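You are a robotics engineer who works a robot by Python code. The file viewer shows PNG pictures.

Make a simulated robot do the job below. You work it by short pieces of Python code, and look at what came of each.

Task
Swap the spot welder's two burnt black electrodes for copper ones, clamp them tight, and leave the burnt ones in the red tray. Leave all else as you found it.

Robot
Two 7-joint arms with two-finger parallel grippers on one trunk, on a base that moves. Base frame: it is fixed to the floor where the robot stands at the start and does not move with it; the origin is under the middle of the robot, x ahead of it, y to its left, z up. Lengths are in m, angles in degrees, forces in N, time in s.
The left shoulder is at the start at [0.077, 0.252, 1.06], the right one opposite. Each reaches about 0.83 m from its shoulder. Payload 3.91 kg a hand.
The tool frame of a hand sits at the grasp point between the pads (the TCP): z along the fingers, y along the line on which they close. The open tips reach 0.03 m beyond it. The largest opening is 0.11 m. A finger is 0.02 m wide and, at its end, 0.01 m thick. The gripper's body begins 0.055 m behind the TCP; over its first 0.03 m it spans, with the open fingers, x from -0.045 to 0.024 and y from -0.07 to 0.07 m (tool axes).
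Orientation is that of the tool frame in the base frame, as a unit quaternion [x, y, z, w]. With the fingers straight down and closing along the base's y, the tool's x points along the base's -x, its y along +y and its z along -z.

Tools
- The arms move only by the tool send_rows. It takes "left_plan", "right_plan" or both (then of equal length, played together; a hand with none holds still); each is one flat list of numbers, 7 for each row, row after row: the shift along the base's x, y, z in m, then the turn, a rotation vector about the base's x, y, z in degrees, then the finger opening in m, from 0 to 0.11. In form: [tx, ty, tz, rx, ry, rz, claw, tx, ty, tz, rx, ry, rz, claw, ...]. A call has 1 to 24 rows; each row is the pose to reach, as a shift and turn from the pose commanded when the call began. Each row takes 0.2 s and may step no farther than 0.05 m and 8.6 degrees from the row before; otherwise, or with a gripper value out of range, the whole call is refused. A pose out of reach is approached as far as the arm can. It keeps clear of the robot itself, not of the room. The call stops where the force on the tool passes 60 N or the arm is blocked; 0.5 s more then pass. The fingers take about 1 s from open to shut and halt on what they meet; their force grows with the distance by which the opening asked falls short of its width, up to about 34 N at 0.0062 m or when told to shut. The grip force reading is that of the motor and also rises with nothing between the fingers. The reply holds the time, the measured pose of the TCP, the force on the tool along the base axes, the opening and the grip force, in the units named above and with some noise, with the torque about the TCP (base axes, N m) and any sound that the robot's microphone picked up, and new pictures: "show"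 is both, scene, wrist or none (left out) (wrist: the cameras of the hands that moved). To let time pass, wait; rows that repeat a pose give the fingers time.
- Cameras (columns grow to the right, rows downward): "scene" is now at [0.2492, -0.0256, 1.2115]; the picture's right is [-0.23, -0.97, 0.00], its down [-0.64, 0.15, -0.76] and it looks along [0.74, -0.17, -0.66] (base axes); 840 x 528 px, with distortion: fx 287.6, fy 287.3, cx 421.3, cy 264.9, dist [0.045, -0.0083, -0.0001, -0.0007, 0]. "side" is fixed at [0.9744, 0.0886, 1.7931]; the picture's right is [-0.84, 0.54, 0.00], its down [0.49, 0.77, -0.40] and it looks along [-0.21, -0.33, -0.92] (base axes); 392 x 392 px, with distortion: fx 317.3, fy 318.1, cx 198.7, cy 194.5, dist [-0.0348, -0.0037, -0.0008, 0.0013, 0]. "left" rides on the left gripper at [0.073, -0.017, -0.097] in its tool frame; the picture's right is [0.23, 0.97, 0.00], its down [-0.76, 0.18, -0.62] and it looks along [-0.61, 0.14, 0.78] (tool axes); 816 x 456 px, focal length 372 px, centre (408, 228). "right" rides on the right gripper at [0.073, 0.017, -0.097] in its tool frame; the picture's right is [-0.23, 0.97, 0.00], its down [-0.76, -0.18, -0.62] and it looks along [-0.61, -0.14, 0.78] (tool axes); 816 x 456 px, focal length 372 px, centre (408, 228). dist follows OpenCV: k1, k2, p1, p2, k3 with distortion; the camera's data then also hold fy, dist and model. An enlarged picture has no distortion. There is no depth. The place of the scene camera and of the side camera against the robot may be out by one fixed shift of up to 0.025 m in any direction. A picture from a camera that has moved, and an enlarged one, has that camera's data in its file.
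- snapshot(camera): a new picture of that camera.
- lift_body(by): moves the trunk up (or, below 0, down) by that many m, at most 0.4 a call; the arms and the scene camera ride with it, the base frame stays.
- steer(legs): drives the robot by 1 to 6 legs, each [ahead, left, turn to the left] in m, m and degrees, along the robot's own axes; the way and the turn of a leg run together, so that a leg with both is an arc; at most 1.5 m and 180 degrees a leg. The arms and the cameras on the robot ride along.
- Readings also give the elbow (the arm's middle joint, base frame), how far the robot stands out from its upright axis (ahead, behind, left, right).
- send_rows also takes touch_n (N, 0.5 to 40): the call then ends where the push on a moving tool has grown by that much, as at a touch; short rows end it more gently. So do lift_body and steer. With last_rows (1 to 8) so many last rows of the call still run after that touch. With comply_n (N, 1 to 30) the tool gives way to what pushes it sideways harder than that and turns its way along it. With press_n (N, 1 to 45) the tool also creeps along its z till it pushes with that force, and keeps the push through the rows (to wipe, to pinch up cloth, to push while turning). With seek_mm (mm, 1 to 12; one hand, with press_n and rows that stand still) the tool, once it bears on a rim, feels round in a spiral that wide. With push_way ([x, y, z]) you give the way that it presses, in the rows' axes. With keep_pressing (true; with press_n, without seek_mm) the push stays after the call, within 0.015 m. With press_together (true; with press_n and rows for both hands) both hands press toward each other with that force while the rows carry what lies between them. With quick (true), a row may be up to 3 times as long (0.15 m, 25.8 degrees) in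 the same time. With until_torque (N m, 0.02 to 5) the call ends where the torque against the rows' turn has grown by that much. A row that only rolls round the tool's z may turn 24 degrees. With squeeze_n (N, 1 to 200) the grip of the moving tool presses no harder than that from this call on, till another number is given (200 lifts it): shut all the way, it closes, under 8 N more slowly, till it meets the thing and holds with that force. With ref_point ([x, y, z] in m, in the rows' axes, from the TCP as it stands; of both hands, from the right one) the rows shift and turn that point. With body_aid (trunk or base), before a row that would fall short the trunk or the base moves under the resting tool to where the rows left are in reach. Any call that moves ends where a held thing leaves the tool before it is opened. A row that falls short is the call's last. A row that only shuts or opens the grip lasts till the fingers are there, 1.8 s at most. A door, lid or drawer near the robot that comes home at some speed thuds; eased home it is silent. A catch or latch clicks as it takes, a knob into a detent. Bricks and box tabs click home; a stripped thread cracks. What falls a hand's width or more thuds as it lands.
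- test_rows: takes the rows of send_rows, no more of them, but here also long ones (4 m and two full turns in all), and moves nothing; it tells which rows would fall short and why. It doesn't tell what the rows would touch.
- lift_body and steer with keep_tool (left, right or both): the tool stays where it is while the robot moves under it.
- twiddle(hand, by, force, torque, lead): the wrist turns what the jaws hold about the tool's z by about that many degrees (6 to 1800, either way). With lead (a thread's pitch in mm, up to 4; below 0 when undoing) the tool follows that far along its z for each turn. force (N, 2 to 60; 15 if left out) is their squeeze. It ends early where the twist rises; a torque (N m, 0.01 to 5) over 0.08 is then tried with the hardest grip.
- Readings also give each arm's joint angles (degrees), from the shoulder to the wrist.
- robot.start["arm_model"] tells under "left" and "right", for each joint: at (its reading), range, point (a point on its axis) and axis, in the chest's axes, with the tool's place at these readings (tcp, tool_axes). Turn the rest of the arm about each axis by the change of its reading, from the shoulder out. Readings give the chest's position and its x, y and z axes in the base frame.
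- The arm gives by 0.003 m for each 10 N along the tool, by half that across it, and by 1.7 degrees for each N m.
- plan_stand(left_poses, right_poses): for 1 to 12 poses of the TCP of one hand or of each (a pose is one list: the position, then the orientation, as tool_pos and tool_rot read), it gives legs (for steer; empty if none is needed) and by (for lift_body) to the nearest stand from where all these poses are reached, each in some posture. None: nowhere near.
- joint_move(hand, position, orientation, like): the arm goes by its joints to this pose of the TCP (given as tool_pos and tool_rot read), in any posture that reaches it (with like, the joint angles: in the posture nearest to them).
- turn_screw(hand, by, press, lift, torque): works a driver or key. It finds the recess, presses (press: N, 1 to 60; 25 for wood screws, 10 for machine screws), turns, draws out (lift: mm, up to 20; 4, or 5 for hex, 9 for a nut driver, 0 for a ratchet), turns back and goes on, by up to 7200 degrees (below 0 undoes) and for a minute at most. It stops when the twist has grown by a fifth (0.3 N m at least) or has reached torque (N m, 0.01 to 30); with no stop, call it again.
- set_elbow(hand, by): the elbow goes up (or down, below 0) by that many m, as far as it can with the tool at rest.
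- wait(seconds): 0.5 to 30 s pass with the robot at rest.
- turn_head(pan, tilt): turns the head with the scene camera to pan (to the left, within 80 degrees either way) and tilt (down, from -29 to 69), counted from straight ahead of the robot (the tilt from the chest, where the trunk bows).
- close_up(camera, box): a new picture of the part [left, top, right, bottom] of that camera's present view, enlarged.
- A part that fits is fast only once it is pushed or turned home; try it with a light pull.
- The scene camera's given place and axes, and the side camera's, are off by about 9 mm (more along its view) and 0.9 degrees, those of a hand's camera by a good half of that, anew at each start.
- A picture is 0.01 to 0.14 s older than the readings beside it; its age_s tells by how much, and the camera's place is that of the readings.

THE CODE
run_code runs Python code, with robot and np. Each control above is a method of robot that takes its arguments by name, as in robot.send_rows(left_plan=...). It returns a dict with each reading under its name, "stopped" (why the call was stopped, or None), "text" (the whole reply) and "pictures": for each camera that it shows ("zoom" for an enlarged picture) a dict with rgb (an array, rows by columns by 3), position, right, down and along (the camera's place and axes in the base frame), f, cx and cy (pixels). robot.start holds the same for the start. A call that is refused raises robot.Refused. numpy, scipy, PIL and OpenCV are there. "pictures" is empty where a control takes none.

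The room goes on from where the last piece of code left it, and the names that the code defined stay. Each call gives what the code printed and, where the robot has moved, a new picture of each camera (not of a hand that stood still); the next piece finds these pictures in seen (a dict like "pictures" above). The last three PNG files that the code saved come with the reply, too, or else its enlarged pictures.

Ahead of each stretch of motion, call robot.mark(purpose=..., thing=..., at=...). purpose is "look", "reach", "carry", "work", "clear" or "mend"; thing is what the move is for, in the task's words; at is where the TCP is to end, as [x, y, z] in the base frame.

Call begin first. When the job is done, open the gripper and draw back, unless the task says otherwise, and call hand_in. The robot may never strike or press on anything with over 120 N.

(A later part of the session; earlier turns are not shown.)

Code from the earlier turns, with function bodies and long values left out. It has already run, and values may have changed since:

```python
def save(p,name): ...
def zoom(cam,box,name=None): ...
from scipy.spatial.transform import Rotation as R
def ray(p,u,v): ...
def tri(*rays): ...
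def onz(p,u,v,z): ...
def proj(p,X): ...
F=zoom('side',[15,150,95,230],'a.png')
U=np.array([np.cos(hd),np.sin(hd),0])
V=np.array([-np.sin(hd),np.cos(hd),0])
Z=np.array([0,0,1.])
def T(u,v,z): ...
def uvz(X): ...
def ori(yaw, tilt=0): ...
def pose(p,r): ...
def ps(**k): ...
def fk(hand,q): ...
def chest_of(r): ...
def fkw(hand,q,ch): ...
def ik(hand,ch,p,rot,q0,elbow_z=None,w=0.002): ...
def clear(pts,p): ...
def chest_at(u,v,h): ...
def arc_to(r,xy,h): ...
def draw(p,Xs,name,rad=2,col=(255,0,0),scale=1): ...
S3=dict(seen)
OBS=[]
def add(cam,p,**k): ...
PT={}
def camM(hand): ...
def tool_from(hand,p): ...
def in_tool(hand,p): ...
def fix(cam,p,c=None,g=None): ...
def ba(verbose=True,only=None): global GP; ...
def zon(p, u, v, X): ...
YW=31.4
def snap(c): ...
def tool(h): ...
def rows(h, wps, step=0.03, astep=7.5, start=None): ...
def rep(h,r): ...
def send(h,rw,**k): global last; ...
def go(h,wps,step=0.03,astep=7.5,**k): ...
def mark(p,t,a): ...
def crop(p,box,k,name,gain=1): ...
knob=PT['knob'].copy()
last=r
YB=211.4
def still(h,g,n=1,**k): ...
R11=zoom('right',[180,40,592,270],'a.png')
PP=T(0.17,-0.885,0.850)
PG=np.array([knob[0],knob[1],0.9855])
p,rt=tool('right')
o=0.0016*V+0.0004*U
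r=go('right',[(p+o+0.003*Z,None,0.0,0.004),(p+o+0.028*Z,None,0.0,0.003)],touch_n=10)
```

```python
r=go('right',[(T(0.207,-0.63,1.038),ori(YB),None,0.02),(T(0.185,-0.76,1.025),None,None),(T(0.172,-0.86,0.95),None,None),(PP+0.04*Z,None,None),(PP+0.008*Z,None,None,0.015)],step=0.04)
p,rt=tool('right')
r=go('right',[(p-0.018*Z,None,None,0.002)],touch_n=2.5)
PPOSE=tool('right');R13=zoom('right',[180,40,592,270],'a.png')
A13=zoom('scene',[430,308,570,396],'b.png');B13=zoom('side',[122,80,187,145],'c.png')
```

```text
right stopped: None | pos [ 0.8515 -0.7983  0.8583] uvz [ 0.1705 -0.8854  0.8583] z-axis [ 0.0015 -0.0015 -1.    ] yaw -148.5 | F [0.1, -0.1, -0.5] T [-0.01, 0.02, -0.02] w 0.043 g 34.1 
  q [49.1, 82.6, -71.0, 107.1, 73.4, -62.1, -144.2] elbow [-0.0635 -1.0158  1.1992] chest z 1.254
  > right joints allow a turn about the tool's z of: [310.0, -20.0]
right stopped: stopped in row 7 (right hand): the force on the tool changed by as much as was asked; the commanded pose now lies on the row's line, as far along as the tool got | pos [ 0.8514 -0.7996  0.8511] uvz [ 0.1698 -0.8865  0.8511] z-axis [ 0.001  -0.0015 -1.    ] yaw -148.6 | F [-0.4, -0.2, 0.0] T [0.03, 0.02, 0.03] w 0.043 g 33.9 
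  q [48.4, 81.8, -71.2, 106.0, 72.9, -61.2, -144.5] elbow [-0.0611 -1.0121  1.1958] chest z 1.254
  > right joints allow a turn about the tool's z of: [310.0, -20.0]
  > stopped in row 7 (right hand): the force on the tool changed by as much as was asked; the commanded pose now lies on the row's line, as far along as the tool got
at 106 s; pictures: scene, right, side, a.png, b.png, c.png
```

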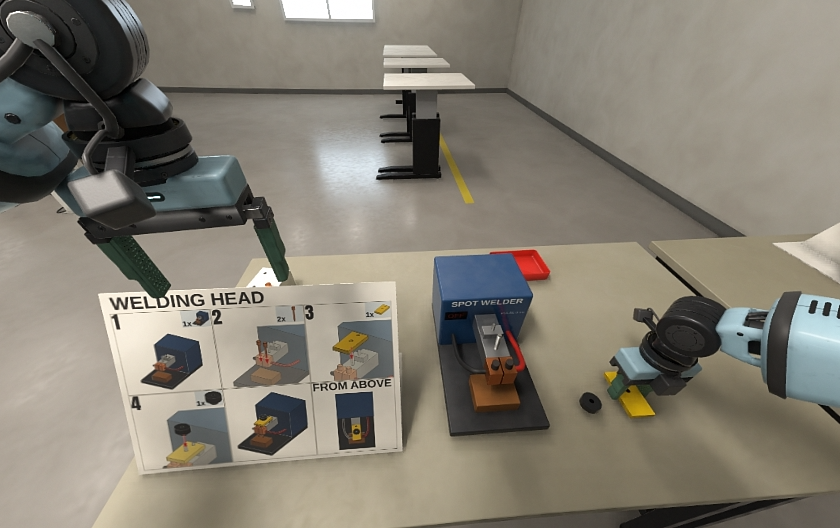

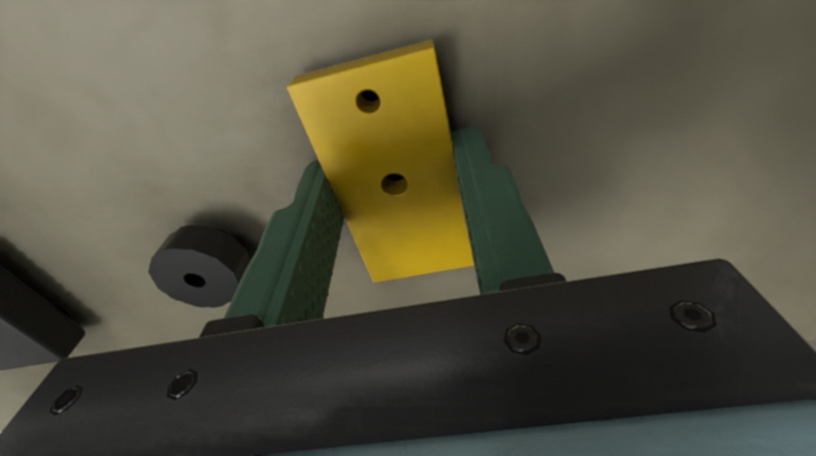

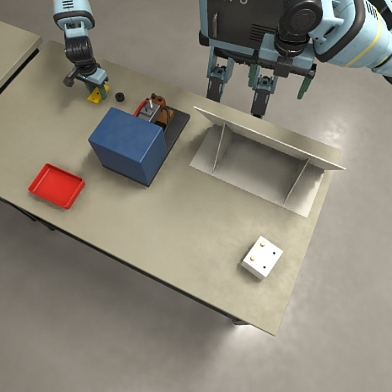

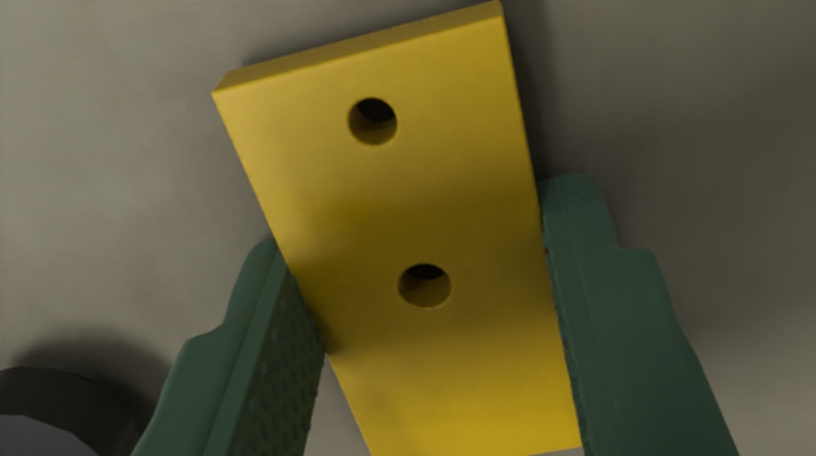

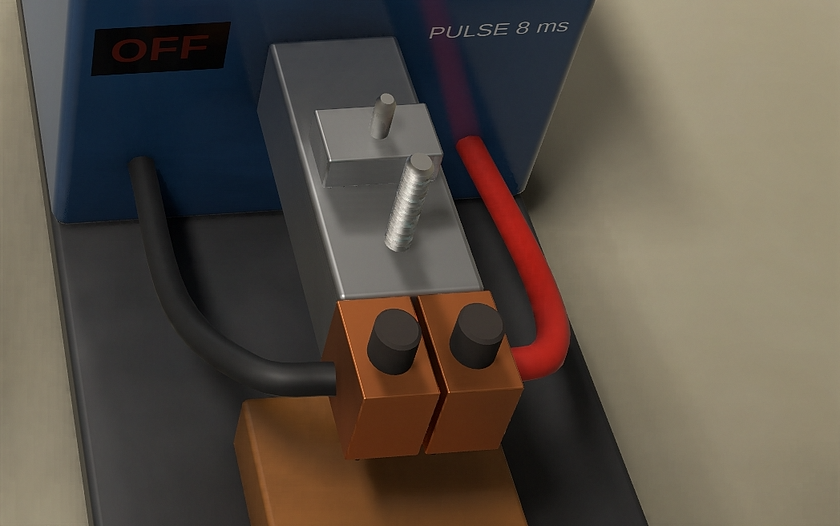

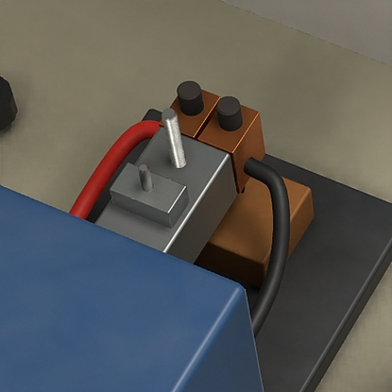

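```python
add('scene',A13,bL=(399,327),bR=(483,321),stud=(420,162),pin=(387,99));add('side',B13,bL=(229,107),bR=(189,91))
add('side',F,t1=(155,69),t2=(332,144),t3=(249,278),t4=(66,197));add('right',S3['right'],t1=(444,207),t2=(534,201),t3=(530,256),t4=(447,262))
ba(only=['bL','bR','stud','pin','knob','t1','t2','t3','t4'])
YE=121.4
EG=PT['bR']+(0.0297-0.0115)*Z
mark('clear','yellow clamp plate',PPOSE[0]+0.04*Z)
r=still('right',0.056)
R14=zoom('right',[180,40,592,270],'c.png')
mark('reach','burnt electrode (right)',EG)
r=go('right',[(PPOSE[0]+0.04*Z,None,0.056,0.02),(T(0.17,-0.83,0.985),ori(185),0.04),(T(0.172,-0.70,1.035),ori(150),0.026),(EG+0.05*Z,ori(YE),0.024,0.025),(EG+0.022*Z,None,None,0.012)],step=0.04)
R15=zoom('right',[250,50,540,212],'a.png');A15=zoom('scene',[430,308,570,396],'b.png')
for n in('bL','bR','stud'):print(n,proj(fix('right',R15),PT[n]))
```

```text
scene [-0.0016  0.0016  0.0006  0.0046 -0.0065 -0.0117] [0.001  0.0042 0.0036]
side [-0.0063  0.0049  0.0021 -0.0047  0.0065  0.002 ] [0.0045 0.0046 0.0049]
left [ 0.0051  0.0071  0.0063  0.0163  0.0037 -0.0064] [0.0004 0.0007 0.0009]
right [ 0.0042  0.001   0.0054 -0.0089  0.002  -0.0003] [0.0002 0.0007 0.0009]
G [-0.0051 -0.0026 -0.017   0.0097  0.0559  0.0297] [0.0009 0.0011 0.0055 0.0001 0.0002 0.001 ]
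bL [ 0.7071 -0.5568  0.9578] uvz [ 0.1736 -0.604   0.9578] +- [0.0005 0.0004 0.0013]
bR [ 0.7197 -0.5774  0.9579] uvz [ 0.1736 -0.6281  0.9579] +- [0.0005 0.0004 0.0012]
knob [ 0.7437 -0.5481  0.9904] uvz [ 0.2094 -0.6157  0.9904] +- [0.0001 0.0001 0.001 ]
pin [ 0.7692 -0.5324  0.9744] uvz [ 0.2393 -0.6156  0.9744] +- [0.0002 0.0001 0.001 ]
stud [ 0.7433 -0.548   0.9849] uvz [ 0.2091 -0.6155  0.9849] +- [0.0002 0.0002 0.0011]
t1 [ 1.1262 -0.6171  0.8396] uvz [ 0.4994 -0.8744  0.8396] +- [0.0014 0.0034 0.0049]
t2 [ 1.0468 -0.4963  0.841 ] uvz [ 0.4948 -0.7299  0.841 ] +- [0.001  0.0016 0.0029]
t3 [ 1.1335 -0.4326  0.8476] uvz [ 0.6021 -0.7209  0.8476] +- [0.0011 0.0014 0.0026]
t4 [ 1.2134 -0.5539  0.8451] uvz [ 0.6068 -0.866   0.8451] +- [0.0013 0.0016 0.0026]
rms 0.8666188501481819 worst [('right', 't1', array([-3.2,  4.4])), ('right', 'pin', array([ 2.9, -2.8])), ('side', 'BR', array([-1.4, -2.7])), ('side', 'FL', array([0.2, 2.2]))] pads [ 0.2 -0.6  0.3 -1.2  0.4  1.3  0.4  0.5  0.1  0.2 -0.2  0.9  0.1 -0.4
  0.1 -0.3 -0.1 -0.1 -1.1  0.6]
right stopped: None | pos [ 0.8515 -0.7995  0.8511] uvz [ 0.1699 -0.8864  0.8511] z-axis [ 0.0004 -0.0013 -1.    ] yaw -148.6 | F [0.4, 0.1, -0.2] T [0.01, -0.03, 0.04] w 0.0561 g 0.1 
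  q [48.4, 81.8, -71.2, 106.0, 72.9, -61.2, -144.5] elbow [-0.0592 -1.0142  1.1974] chest z 1.254
  > left_mean force: [0.54, -0.23, 0.01]
  > right_mean force: [0.01, -0.4, 0.26]
  > right joints allow a turn about the tool's z of: [310.0, -20.0]
right stopped: None | pos [ 0.7208 -0.5754  0.997 ] uvz [ 0.1756 -0.627   0.997 ] z-axis [-0.0001 -0.0027 -1.    ] yaw 121.3 | F [0.0, -0.2, -0.1] T [-0.02, -0.02, 0.0] w 0.0229 g 0.1 
  q [69.2, 51.7, -66.2, 124.8, 74.2, -99.6, -14.1] elbow [ 0.0738 -0.9133  1.1439] chest z 1.2528
  > right joints allow a turn about the tool's z of: [190.0, -160.0]
bL [462.7543 426.6622]
bR [425.0963 289.4015]
stud [185.057 525.545]
at 111 s; pictures: scene, right, side, c.png, a.png, b.png
```

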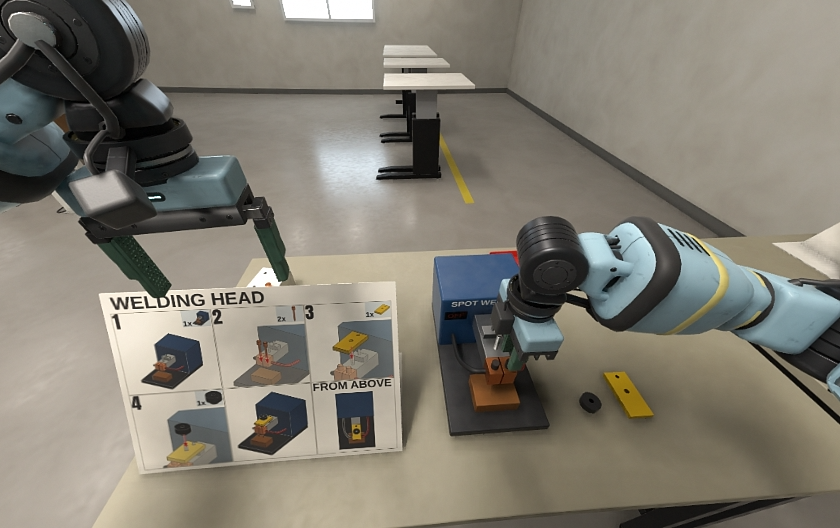

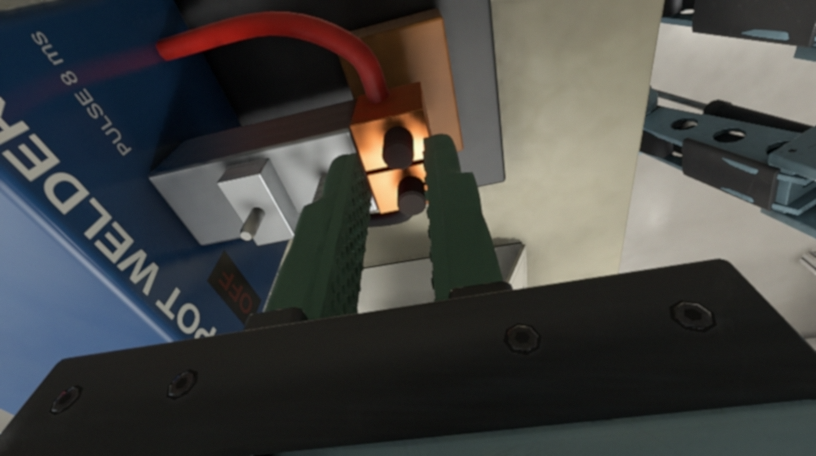

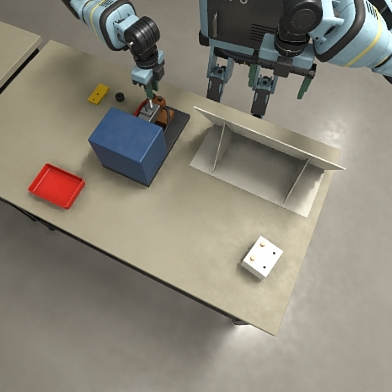

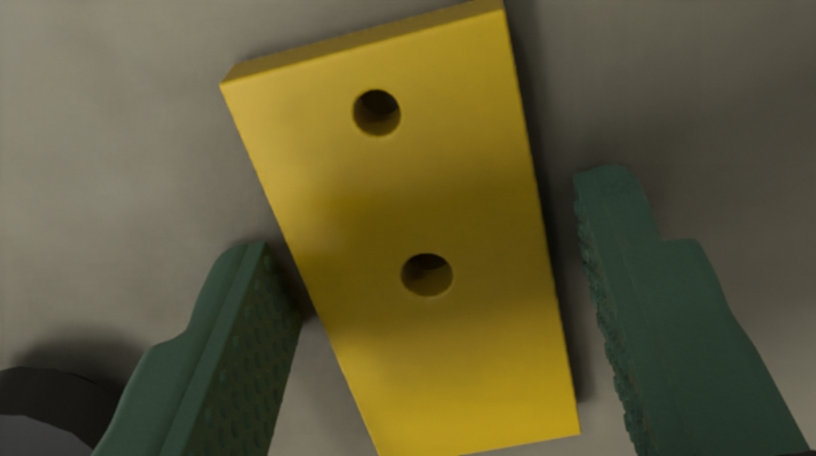

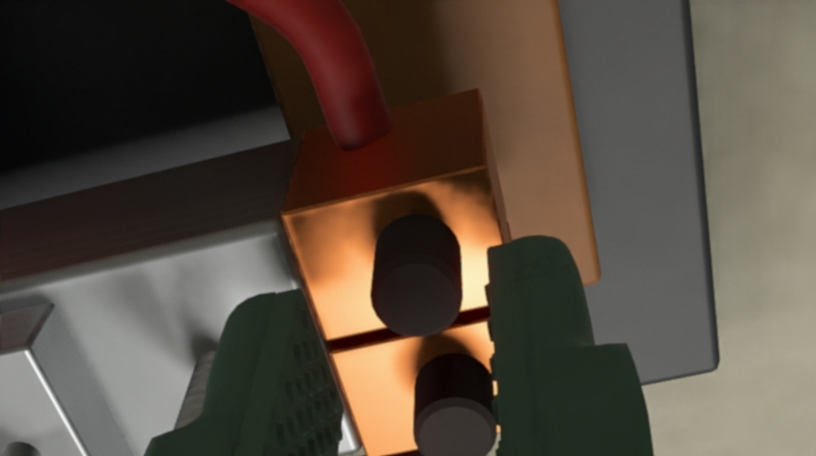

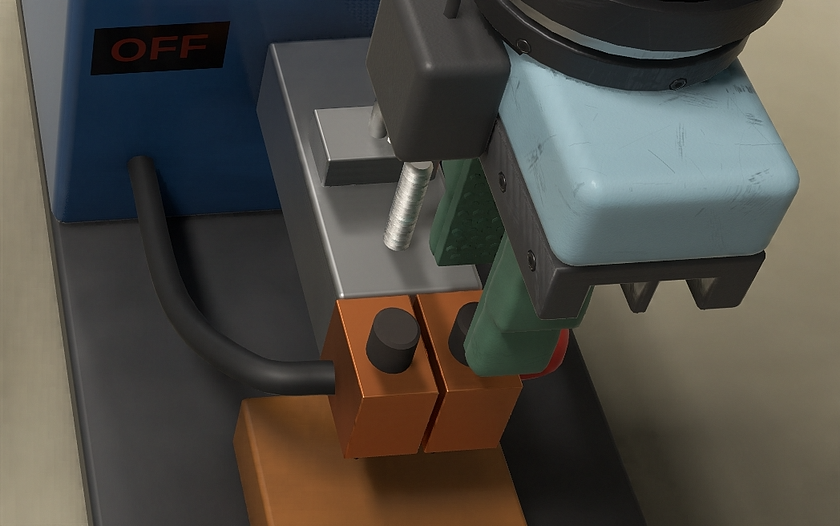

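```python
TRAY=np.mean([PT['t%d'%i] for i in(1,2,3,4)],0);print(uvz(TRAY))
OBS[:]=[o for o in OBS if o[2] not in('t1','t2','t3','t4')]
ba(only=['bL','bR','stud'])
f15=fix('right',R15)
bR=onz(f15,418,296,0.958);bL=onz(f15,456,433,0.958);print(uvz(bR),uvz(bL),'diam',np.linalg.norm(onz(f15,372,296,0.957)-onz(f15,463,296,0.957)))
print('holder corners',uvz(onz(f15,283,213,0.944)),uvz(onz(f15,489,167,0.944)))
EG=bR+(0.0297-0.0115)*Z
r=go('right',[(EG+0.012*Z,ori(YE),0.024,0.01),(EG,None,None,0.006)])
print(uvz(EG))
R16=zoom('right',[250,90,540,252],'a.png')
```

```text
[ 0.5508 -0.7978  0.8433]
scene [-0.0013  0.0024  0.0007  0.0051 -0.0065 -0.0116] [0.001  0.0043 0.0037]
side [ 0.004   0.0011  0.0023 -0.0091 -0.0047  0.0052] [0.0055 0.0051 0.0049]
left [ 0.0049  0.0069  0.0064  0.0155  0.0045 -0.0062] [0.0004 0.0007 0.0009]
right [ 0.0041  0.0011  0.0056 -0.008   0.0023  0.0001] [0.0002 0.0007 0.0009]
G [-0.0048 -0.0023 -0.0165  0.0097  0.0558  0.0297] [0.0009 0.0011 0.0055 0.0001 0.0002 0.001 ]
bL [ 0.7073 -0.5568  0.9575] uvz [ 0.1738 -0.6041  0.9575] +- [0.0005 0.0004 0.0013]
bR [ 0.7199 -0.5774  0.9577] uvz [ 0.1737 -0.6283  0.9577] +- [0.0005 0.0003 0.0012]
stud [ 0.7433 -0.548   0.9849] uvz [ 0.2091 -0.6154  0.9849] +- [0.0002 0.0002 0.0011]
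rms 0.7576932869565228 worst [('right', 'pin', array([ 2.9, -2.8])), ('side', 'BR', array([-0.9, -2.3])), ('scene', 'pin', array([2. , 0.1])), ('scene', 'BL', array([-1. ,  1.9]))] pads [ 0.2 -0.5  0.3 -1.1  0.4  1.1  0.4  0.4  0.1  0.2 -0.2  0.9  0.1 -0.4
  0.1 -0.3  0.  -0.2 -1.   0.5]
[ 0.1748 -0.6274  0.958 ] [ 0.1748 -0.6032  0.958 ] diam 0.012869313249813299
holder corners [ 0.1928 -0.638   0.944 ] [ 0.162  -0.6378  0.944 ]
right stopped: None | pos [ 0.7193 -0.5774  0.9764] uvz [ 0.1732 -0.6279  0.9764] z-axis [-0.0017 -0.0026 -1.    ] yaw 121.4 | F [-0.1, 0.2, -0.4] T [-0.02, -0.03, -0.03] w 0.0229 g 0.1 
  q [67.0, 51.8, -67.4, 124.1, 71.4, -97.5, -14.9] elbow [ 0.0692 -0.916   1.1364] chest z 1.2528
  > right joints allow a turn about the tool's z of: [190.0, -160.0]
[ 0.1748 -0.6274  0.9762]
at 112 s; pictures: scene, right, side, a.png
```

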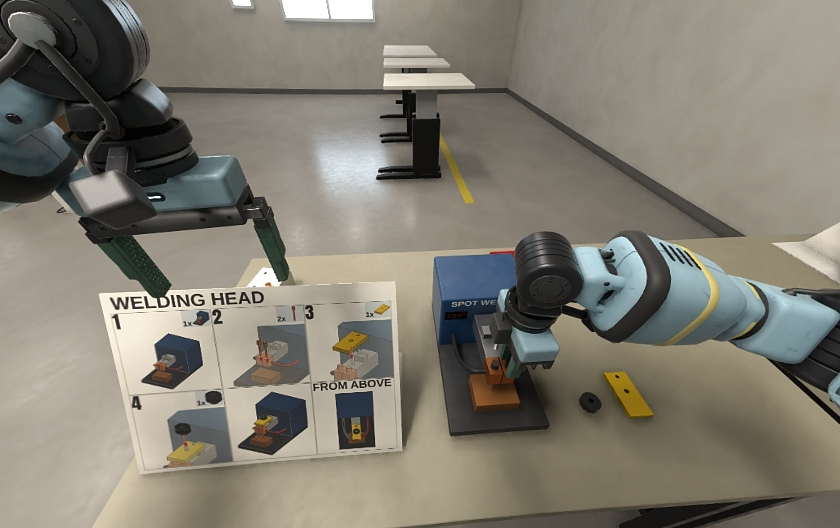

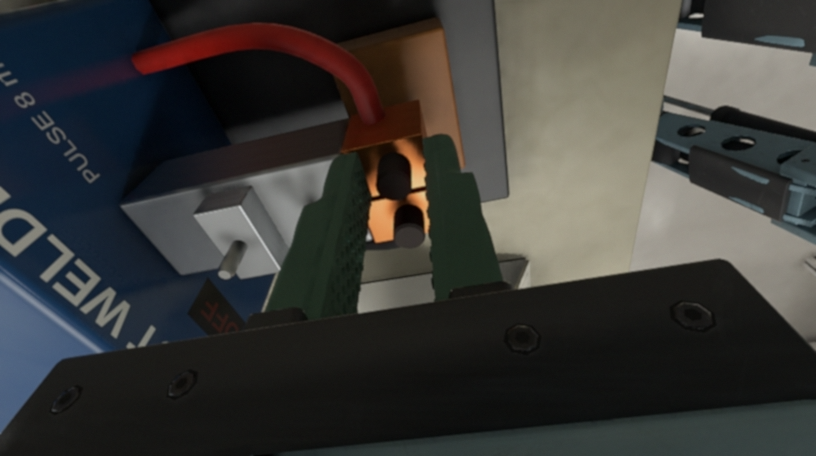

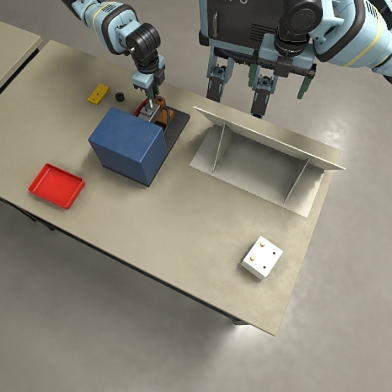

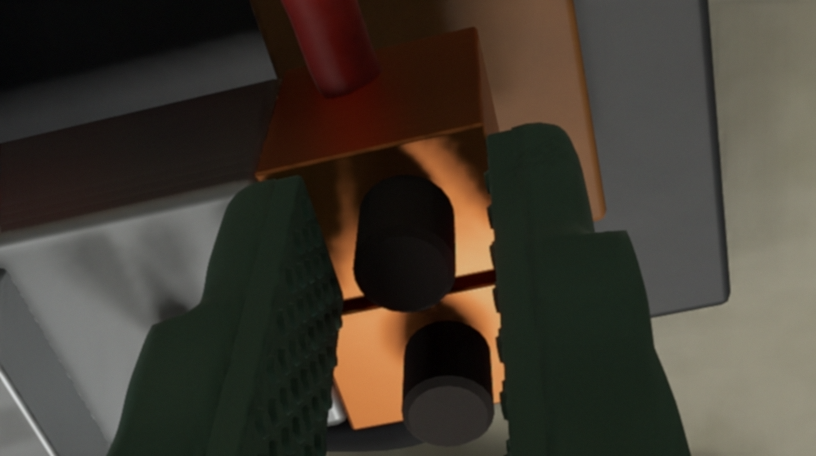

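```python
f16=fix('right',R16);print(uvz(onz(f16,404,268,0.958)),uvz(onz(f16,449,415,0.958)))
r=still('right',0.0,3)
R17=zoom('right',[250,90,540,252],'a.png')
p,rt=tool('right')
mark('work','burnt electrode (right)',p+0.07*Z)
r=go('right',[(p+0.015*Z+0.0005*U,None,0.0,0.003),(p+0.07*Z+0.0005*U,None,0.0,0.005)],touch_n=15)
R18=zoom('right',[250,20,572,200],'b.png');A18=zoom('scene',[430,290,570,378],'c.png')
```

```text
[ 0.174  -0.6277  0.958 ] [ 0.174  -0.6028  0.958 ]
right stopped: None | pos [ 0.7193 -0.5773  0.9764] uvz [ 0.1733 -0.6278  0.9764] z-axis [-0.0017 -0.0025 -1.    ] yaw 121.4 | F [0.9, -0.5, -0.5] T [-0.01, 0.04, -0.02] w 0.0115 g 33.8 
  q [67.0, 51.8, -67.4, 124.1, 71.4, -97.5, -14.9] elbow [ 0.0692 -0.916   1.1364] chest z 1.2528
  > left_mean force: [-0.14, -0.05, 0.05]
  > right_mean force: [-0.08, -0.12, 0.42]
  > right joints allow a turn about the tool's z of: [190.0, -160.0]
right stopped: None | pos [ 0.7199 -0.5779  1.0473] uvz [ 0.1734 -0.6287  1.0473] z-axis [-0.0021 -0.0026 -1.    ] yaw 121.4 | F [0.1, 0.1, 0.0] T [0.02, -0.01, -0.01] w 0.0115 g 33.7 
  q [76.4, 52.3, -64.9, 126.3, 82.0, -103.2, -12.0] elbow [ 0.0843 -0.9163  1.1689] chest z 1.2523
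  > right joints allow a turn about the tool's z of: [180.0, -160.0]
at 117 s; pictures: scene, right, side, a.png, b.png, c.png
```

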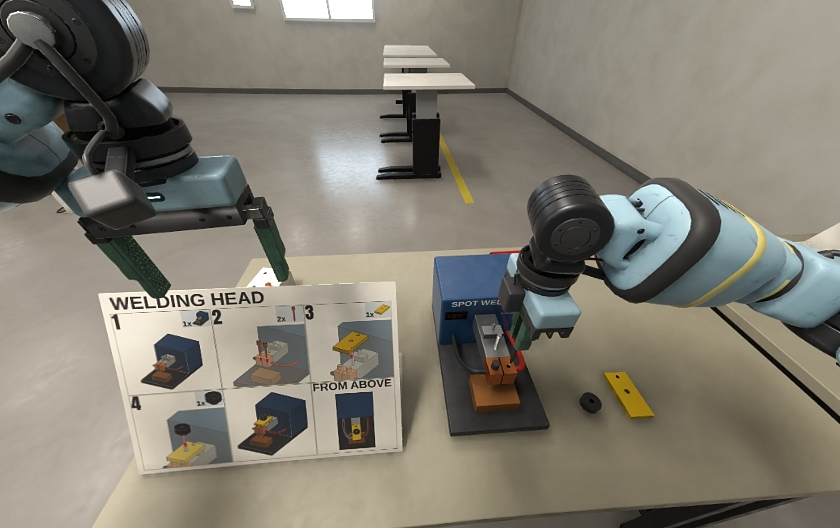

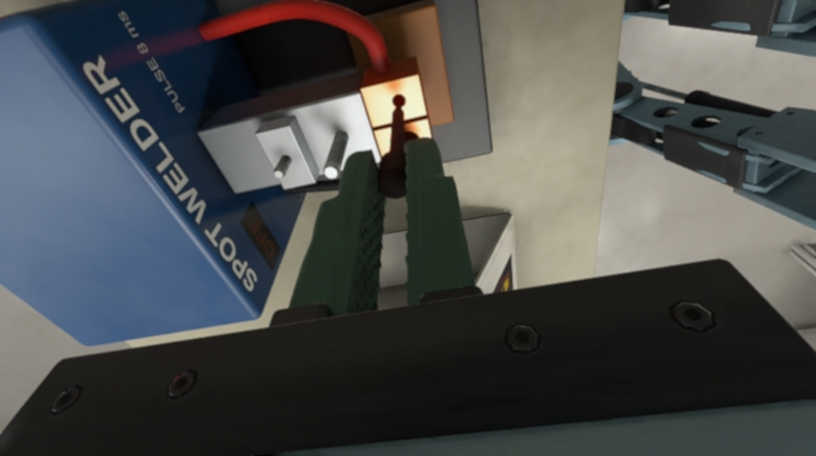

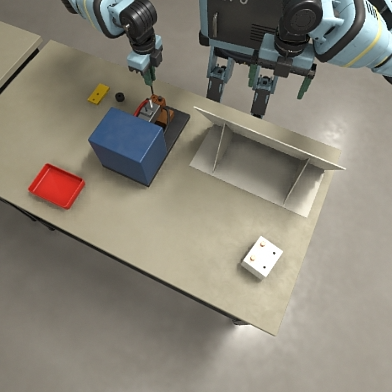

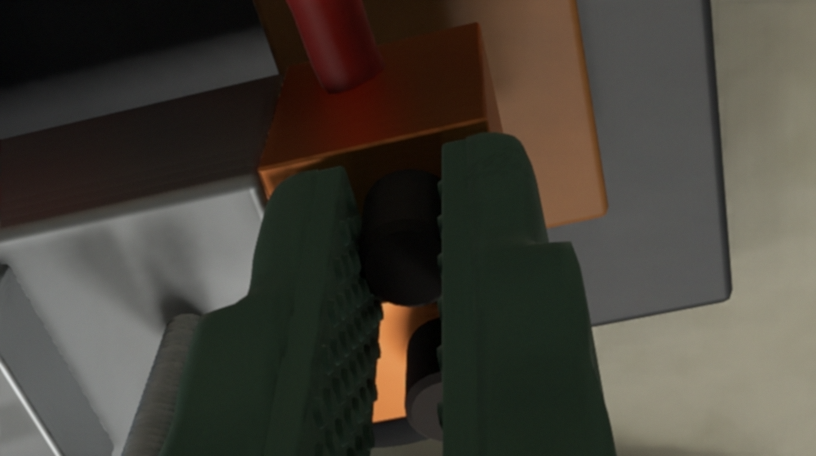

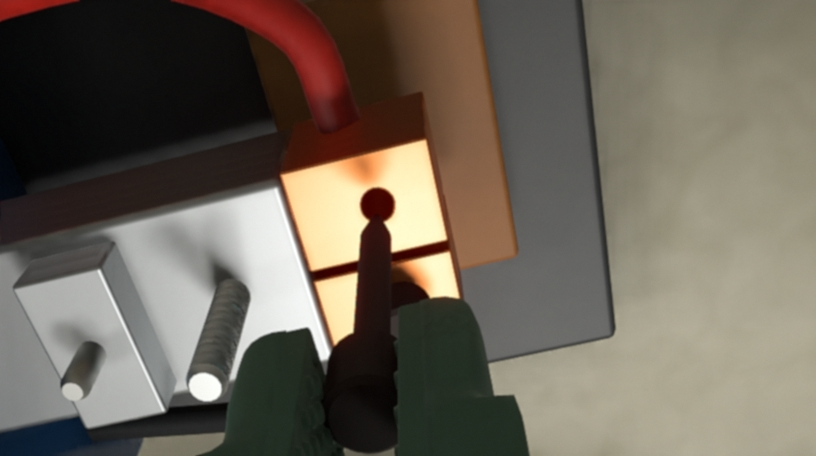

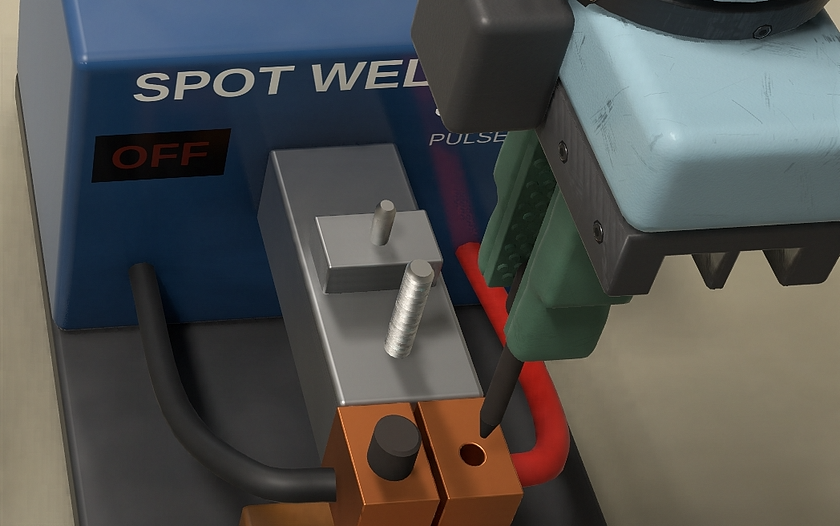

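```python
tip,e=tri(ray(fix('scene',A18),484,435),ray(fix('right',R18),376,219));print('tip',uvz(tip),e,tool('right')[0][2]-tip[2])
hR=tri(ray(fix('scene',A18),472,454),ray(fix('right',R18),378,204));print('hole',uvz(hR[0]),hR[1], 'diam',np.linalg.norm(onz(fix('right',R18),360.5,204,.944)-onz(fix('right',R18),395.5,204,.944)))
fF=fix('side',F)
for uv in[(245,103),(295,212),(155,241),(106,132)]:print('rim',uvz(onz(fF,*uv,0.845)))
print('tray wall',zon(fF,345,170,onz(fF,335,146,0.845)))
rT=ori(YW+22,50);tipT=T(0.578,-0.79,0.834);TP=tipT-rT.apply([0,0,0.091])
wp=[(T(0.178,-0.66,1.062),ori(112,0),0.0),(T(0.25,-0.78,1.04),ori(85,8)*R.identity(),0.0),(T(0.42,-0.83,0.975),ori(62,35),0.0),(TP+0.03*Z,rT,0.0),(TP+0.006*Z,None,0.0,0.012)]
rw=rows('right',wp,step=0.04,astep=7.5);print(len(rw))
print(robot.test_rows(right_plan=[float(x) for a in rw for x in a])['text'])
def simrows(h,rw,ez=None):
    p0,r0=tool(h);q=last[h+'_joint angles'];c=chest_of(last)
    for a in rw[1::2]+[rw[-1]]:
        p=p0+a[:3];rt=R.from_rotvec(np.radians(a[3:6]))*r0
        q,e,er,pts=ik(h,c,p,rt,q,ez);print(uvz(p),np.round(q),round(e,4),'wr',uvz(pts[5]),'elb',uvz(pts[3]),'clr',clear(pts,p))
simrows('right',rw)
```

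```text
tip [ 0.1733 -0.6288  0.9554] [0.00035272505608577705, 0.00035272505608583516] 0.09190686299557727
hole [ 0.1735 -0.6278  0.9447] [0.00010880437866205443, 0.00010880437866223615] diam 0.007351249745990248
rim [ 0.4967 -0.8031  0.845 ]
rim [ 0.5501 -0.7249  0.845 ]
rim [ 0.608  -0.7971  0.845 ]
rim [ 0.5566 -0.8764  0.845 ]
tray wall [ 1.0529 -0.4929  0.8127]
16
every row is in reach
[ 0.178 -0.66   1.062] [  77.   58.  -62.  127.   85. -104.   -7.] 0.0 wr [ 0.178 -0.66   1.252] elb [ 0.0649 -0.9387  1.1829] clr [0.4821 0.2665 0.2172]
[ 0.214 -0.72   1.051] [  66.   65.  -50.  121.   82. -100.   -9.] 0.0 wr [ 0.2074 -0.7316  1.2405] elb [ 0.0231 -0.9696  1.1724] clr [0.4927 0.3166 0.2737]
[ 0.25 -0.78  1.04] [ 57.  70. -42. 112.  81. -93. -10.] 0.0 wr [ 0.2343 -0.8013  1.2281] elb [-0.0057 -0.9876  1.1739] clr [0.4949 0.3744 0.3355]
[ 0.318 -0.8    1.014] [ 55.  67. -42. 100.  78. -79. -12.] 0.0 wr [ 0.2714 -0.8398  1.1938] elb [-0.001  -0.9811  1.1603] clr [0.4946 0.4028 0.3694]
[ 0.386 -0.82   0.988] [ 53.  62. -40.  87.  75. -66. -14.] 0.0 wr [ 0.3077 -0.8719  1.1531] elb [ 0.0135 -0.9639  1.1377] clr [0.4912 0.4314 0.4109]
[ 0.4511 -0.8253  0.9575] [ 53.  52. -37.  72.  72. -54. -17.] 0.0 wr [ 0.3427 -0.8814  1.103 ] elb [ 0.0376 -0.9284  1.1048] clr [0.476  0.4435 0.4389]
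[ 0.5133 -0.816   0.9225] [ 56.  41. -35.  52.  72. -39. -27.] 0.0 wr [ 0.3783 -0.8703  1.0446] elb [ 0.0721 -0.8743  1.0829] clr [0.4389 0.4256 0.4472]
[ 0.5133 -0.816   0.8985] [ 55.  38. -35.  48.  74. -37. -32.] 0.0 wr [ 0.3783 -0.8703  1.0206] elb [ 0.0747 -0.8634  1.0757] clr [0.4302 0.4202 0.4511]
[ 0.5133 -0.816   0.8985] [ 55.  38. -35.  48.  74. -37. -32.] 0.0 wr [ 0.3783 -0.8703  1.0206] elb [ 0.0747 -0.8634  1.0757] clr [0.4302 0.4202 0.4511]
at 117 s; pictures: scene, side
```

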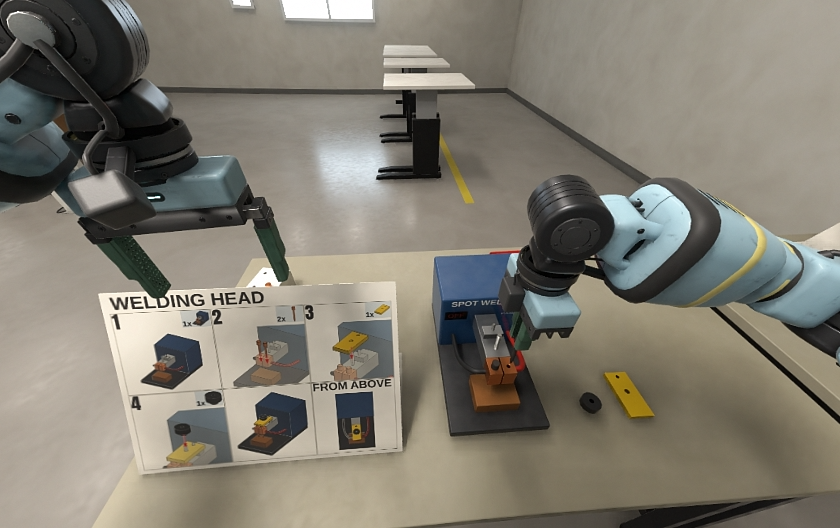

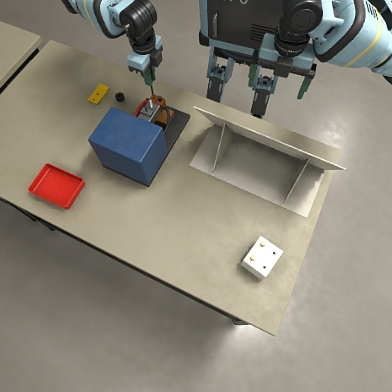

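```python
mark('carry','burnt electrode (right)',TP)
r=send('right',rw)
R19=zoom('right',[200,0,612,230],'a.png');F19=zoom('side',[15,125,115,225],'b.png')
p,rt=tool('right');tp=p+rt.apply([0,0,0.091]);print('tip',uvz(tp),proj(fix('side',F19),tp))
```

```text
right stopped: None | pos [ 1.1083 -0.5602  0.8965] uvz [ 0.5139 -0.8165  0.8965] z-axis [ 0.4613  0.6135 -0.6409] yaw 53.5 | F [-0.2, -0.3, -0.2] T [0.03, 0.0, 0.03] w 0.0115 g 33.7 
  q [59.6, 41.4, -48.3, 46.8, 84.4, -31.8, -31.5] elbow [ 0.0797 -0.8694  1.0934] chest z 1.2525
  > right joints allow a turn about the tool's z of: [200.0, -140.0]
tip [ 0.5789 -0.7909  0.8382] [155.4043 267.095 ]
at 120 s; pictures: scene, right, side, a.png, b.png
```

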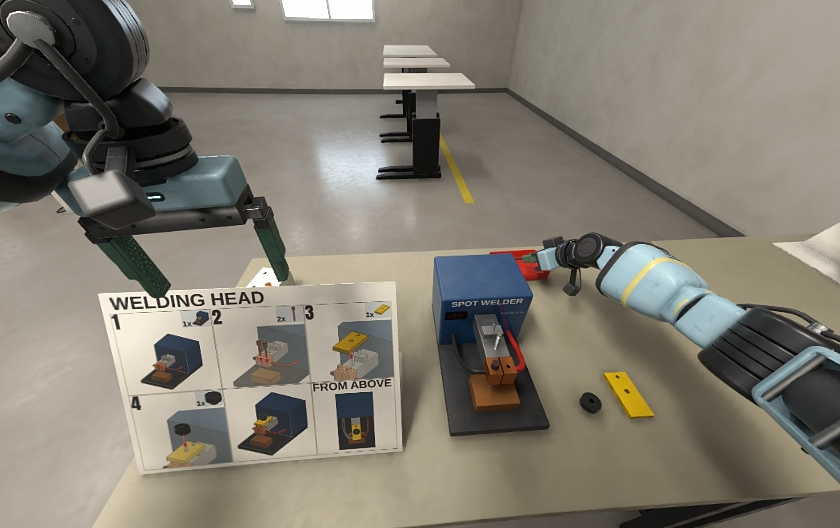

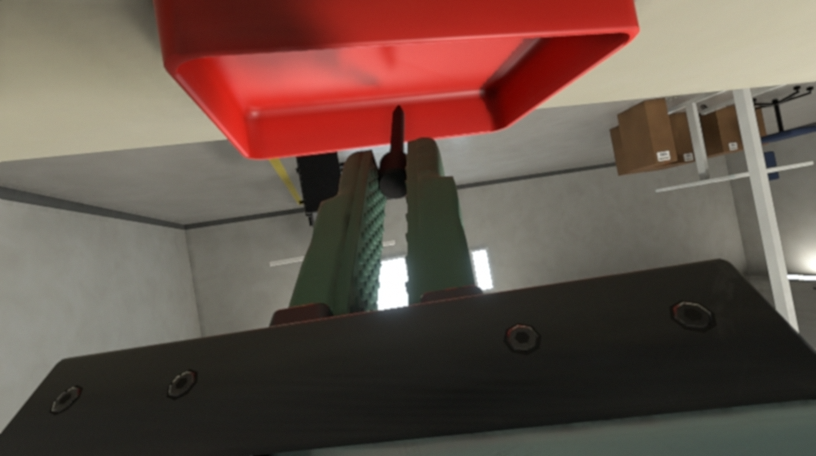

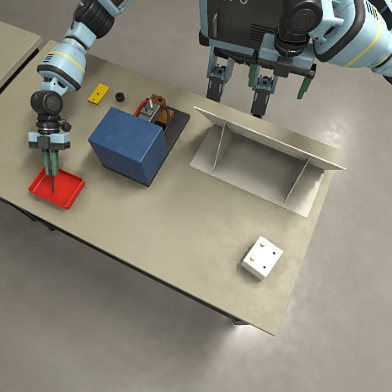

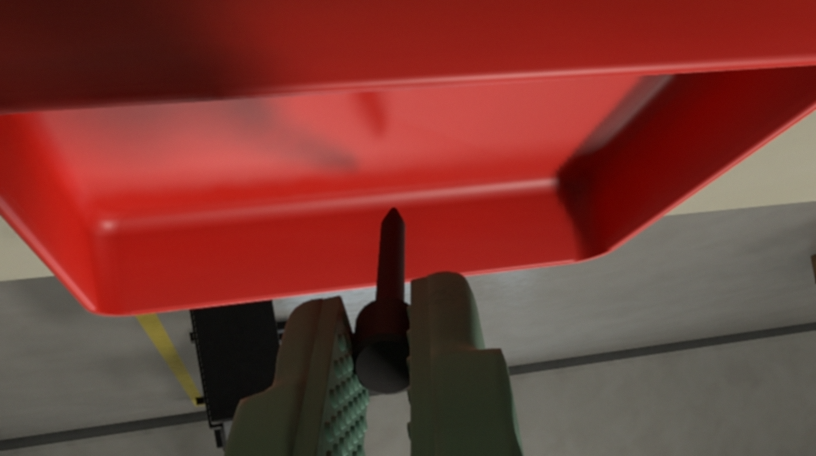

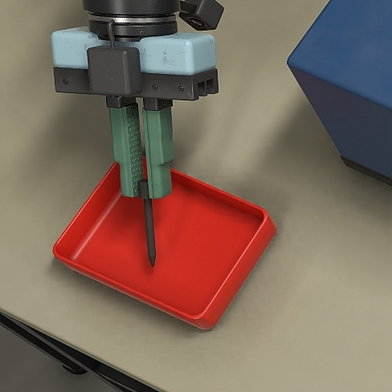

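```python
p,rt=tool('right')
r=send('right',[[0,0,-0.007,0,0,0,0],[0,0,-0.012,0,0,0,0],[0,0,-0.012,0,0,0,0.024]])
F20=zoom('side',[15,125,115,225],'b.png')
bL=T(0.1742,-0.6035,0.958);EG=bL+(0.0297-0.0115)*Z
mark('reach','burnt electrode (left)',EG)
r=go('right',[(TP+0.025*Z,None,0.024),(T(0.42,-0.83,0.975),ori(62,35),None),(T(0.25,-0.78,1.03),ori(85,8),None),(T(0.178,-0.66,1.04),ori(112,0),None),(EG+0.05*Z,ori(YE),None,0.025),(EG+0.022*Z,None,None,0.012)],step=0.04)
R20=zoom('right',[250,50,540,212],'a.png');F21=zoom('side',[15,150,95,230],'c.png')
print(proj(fix('right',R20),bL))
```

```text
right stopped: None | pos [ 1.1072 -0.5595  0.884 ] uvz [ 0.5133 -0.8153  0.884 ] z-axis [ 0.4577  0.6165 -0.6406] yaw 53.4 | F [-0.7, 0.1, -0.3] T [-0.02, -0.01, -0.01] w 0.0234 g 0.0 
  q [59.1, 39.7, -47.1, 43.8, 86.2, -31.4, -35.2] elbow [ 0.0811 -0.8671  1.0918] chest z 1.2525
  > right joints allow a turn about the tool's z of: [210.0, -130.0]
right stopped: None | pos [ 0.7062 -0.5558  1.0003] uvz [ 0.1734 -0.6027  1.0003] z-axis [ 0.0035  0.0063 -1.    ] yaw 121.4 | F [0.4, -0.2, -0.1] T [0.0, 0.02, -0.01] w 0.0234 g 0.1 
  q [71.9, 48.2, -68.7, 124.2, 74.1, -99.6, -10.7] elbow [ 0.0876 -0.896   1.1443] chest z 1.2521
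  > right joints allow a turn about the tool's z of: [180.0, -160.0]
[408.4386 282.7957]
at 126 s; pictures: scene, right, side, b.png, a.png, c.png
```

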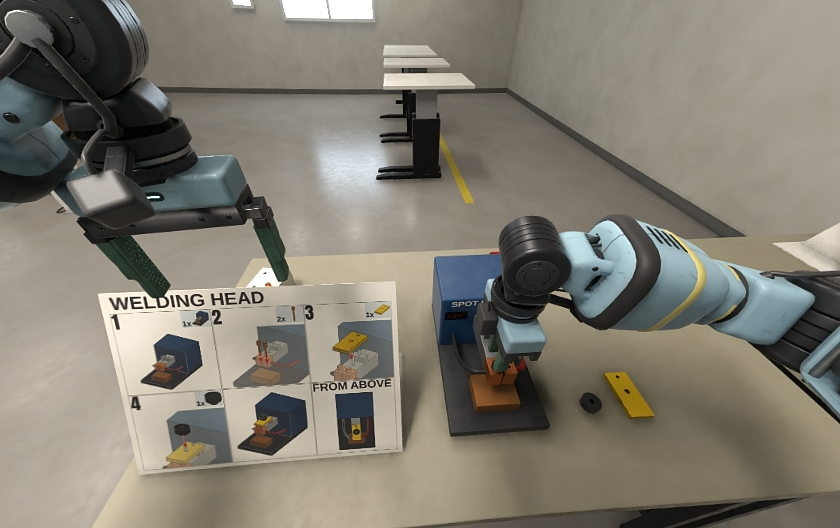

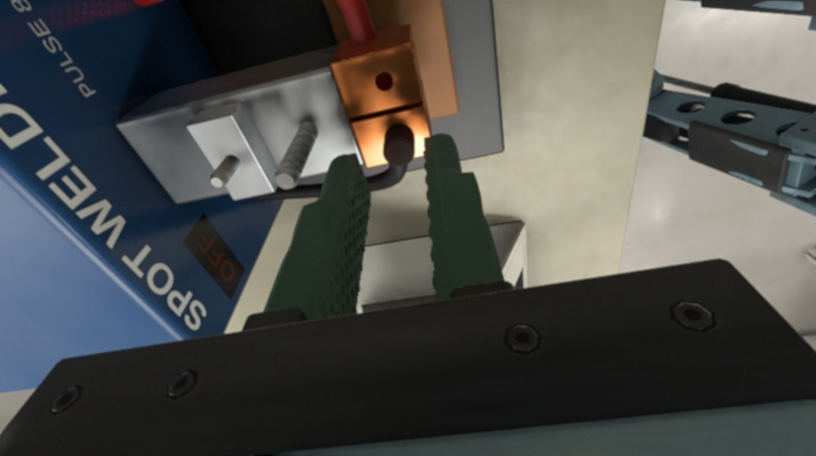

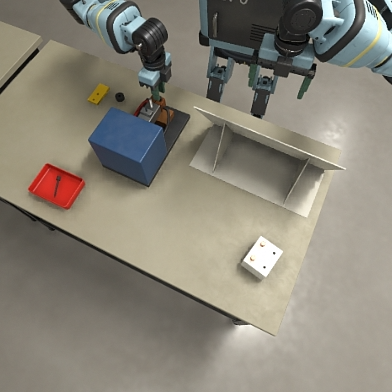

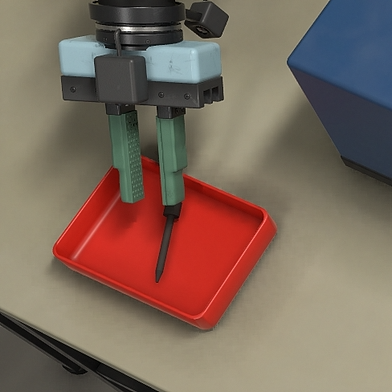

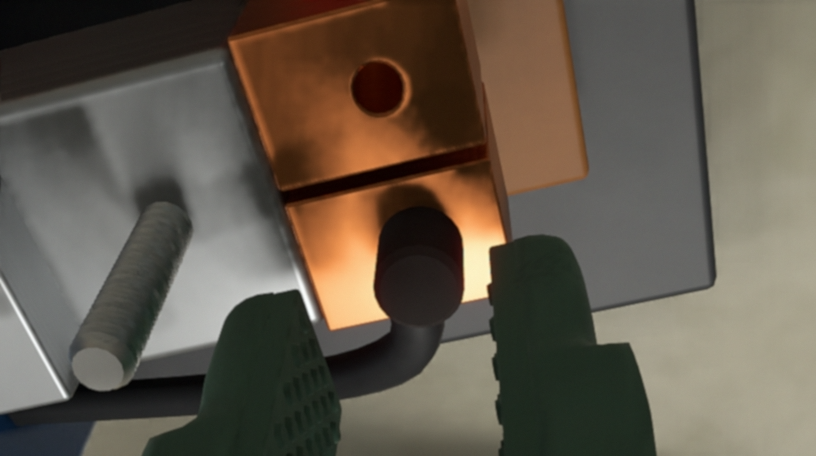

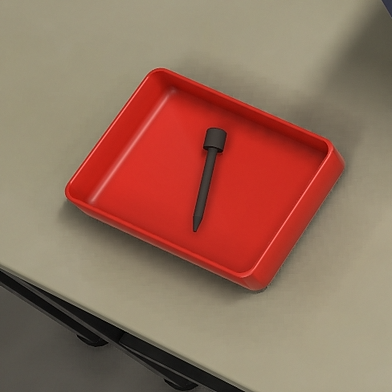

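```python
f20=fix('right',R20);b=onz(f20,421,289,0.958);print(uvz(b),'hole',uvz(onz(f20,379,88,0.9445)),'stud',uvz(onz(f20,98,369,0.985)))
EG=b+(0.0297-0.0112)*Z
r=go('right',[(EG+0.012*Z,ori(YE),0.024,0.01),(EG,None,None,0.006)])
R21=zoom('right',[250,90,540,252],'a.png')
```

```text
[ 0.1727 -0.6022  0.958 ] hole [ 0.1729 -0.6266  0.9445] stud [ 0.2094 -0.6143  0.985 ]
right stopped: None | pos [ 0.7066 -0.5574  0.975 ] uvz [ 0.1728 -0.6042  0.975 ] z-axis [-0.0018 -0.0047 -1.    ] yaw 121.4 | F [-0.1, -0.1, -0.3] T [-0.01, 0.0, 0.02] w 0.0234 g 0.0 
  q [69.7, 47.7, -70.3, 122.8, 71.4, -97.9, -11.6] elbow [ 0.0832 -0.8985  1.1341] chest z 1.2521
  > right joints allow a turn about the tool's z of: [190.0, -160.0]
at 127 s; pictures: scene, right, side, a.png
```

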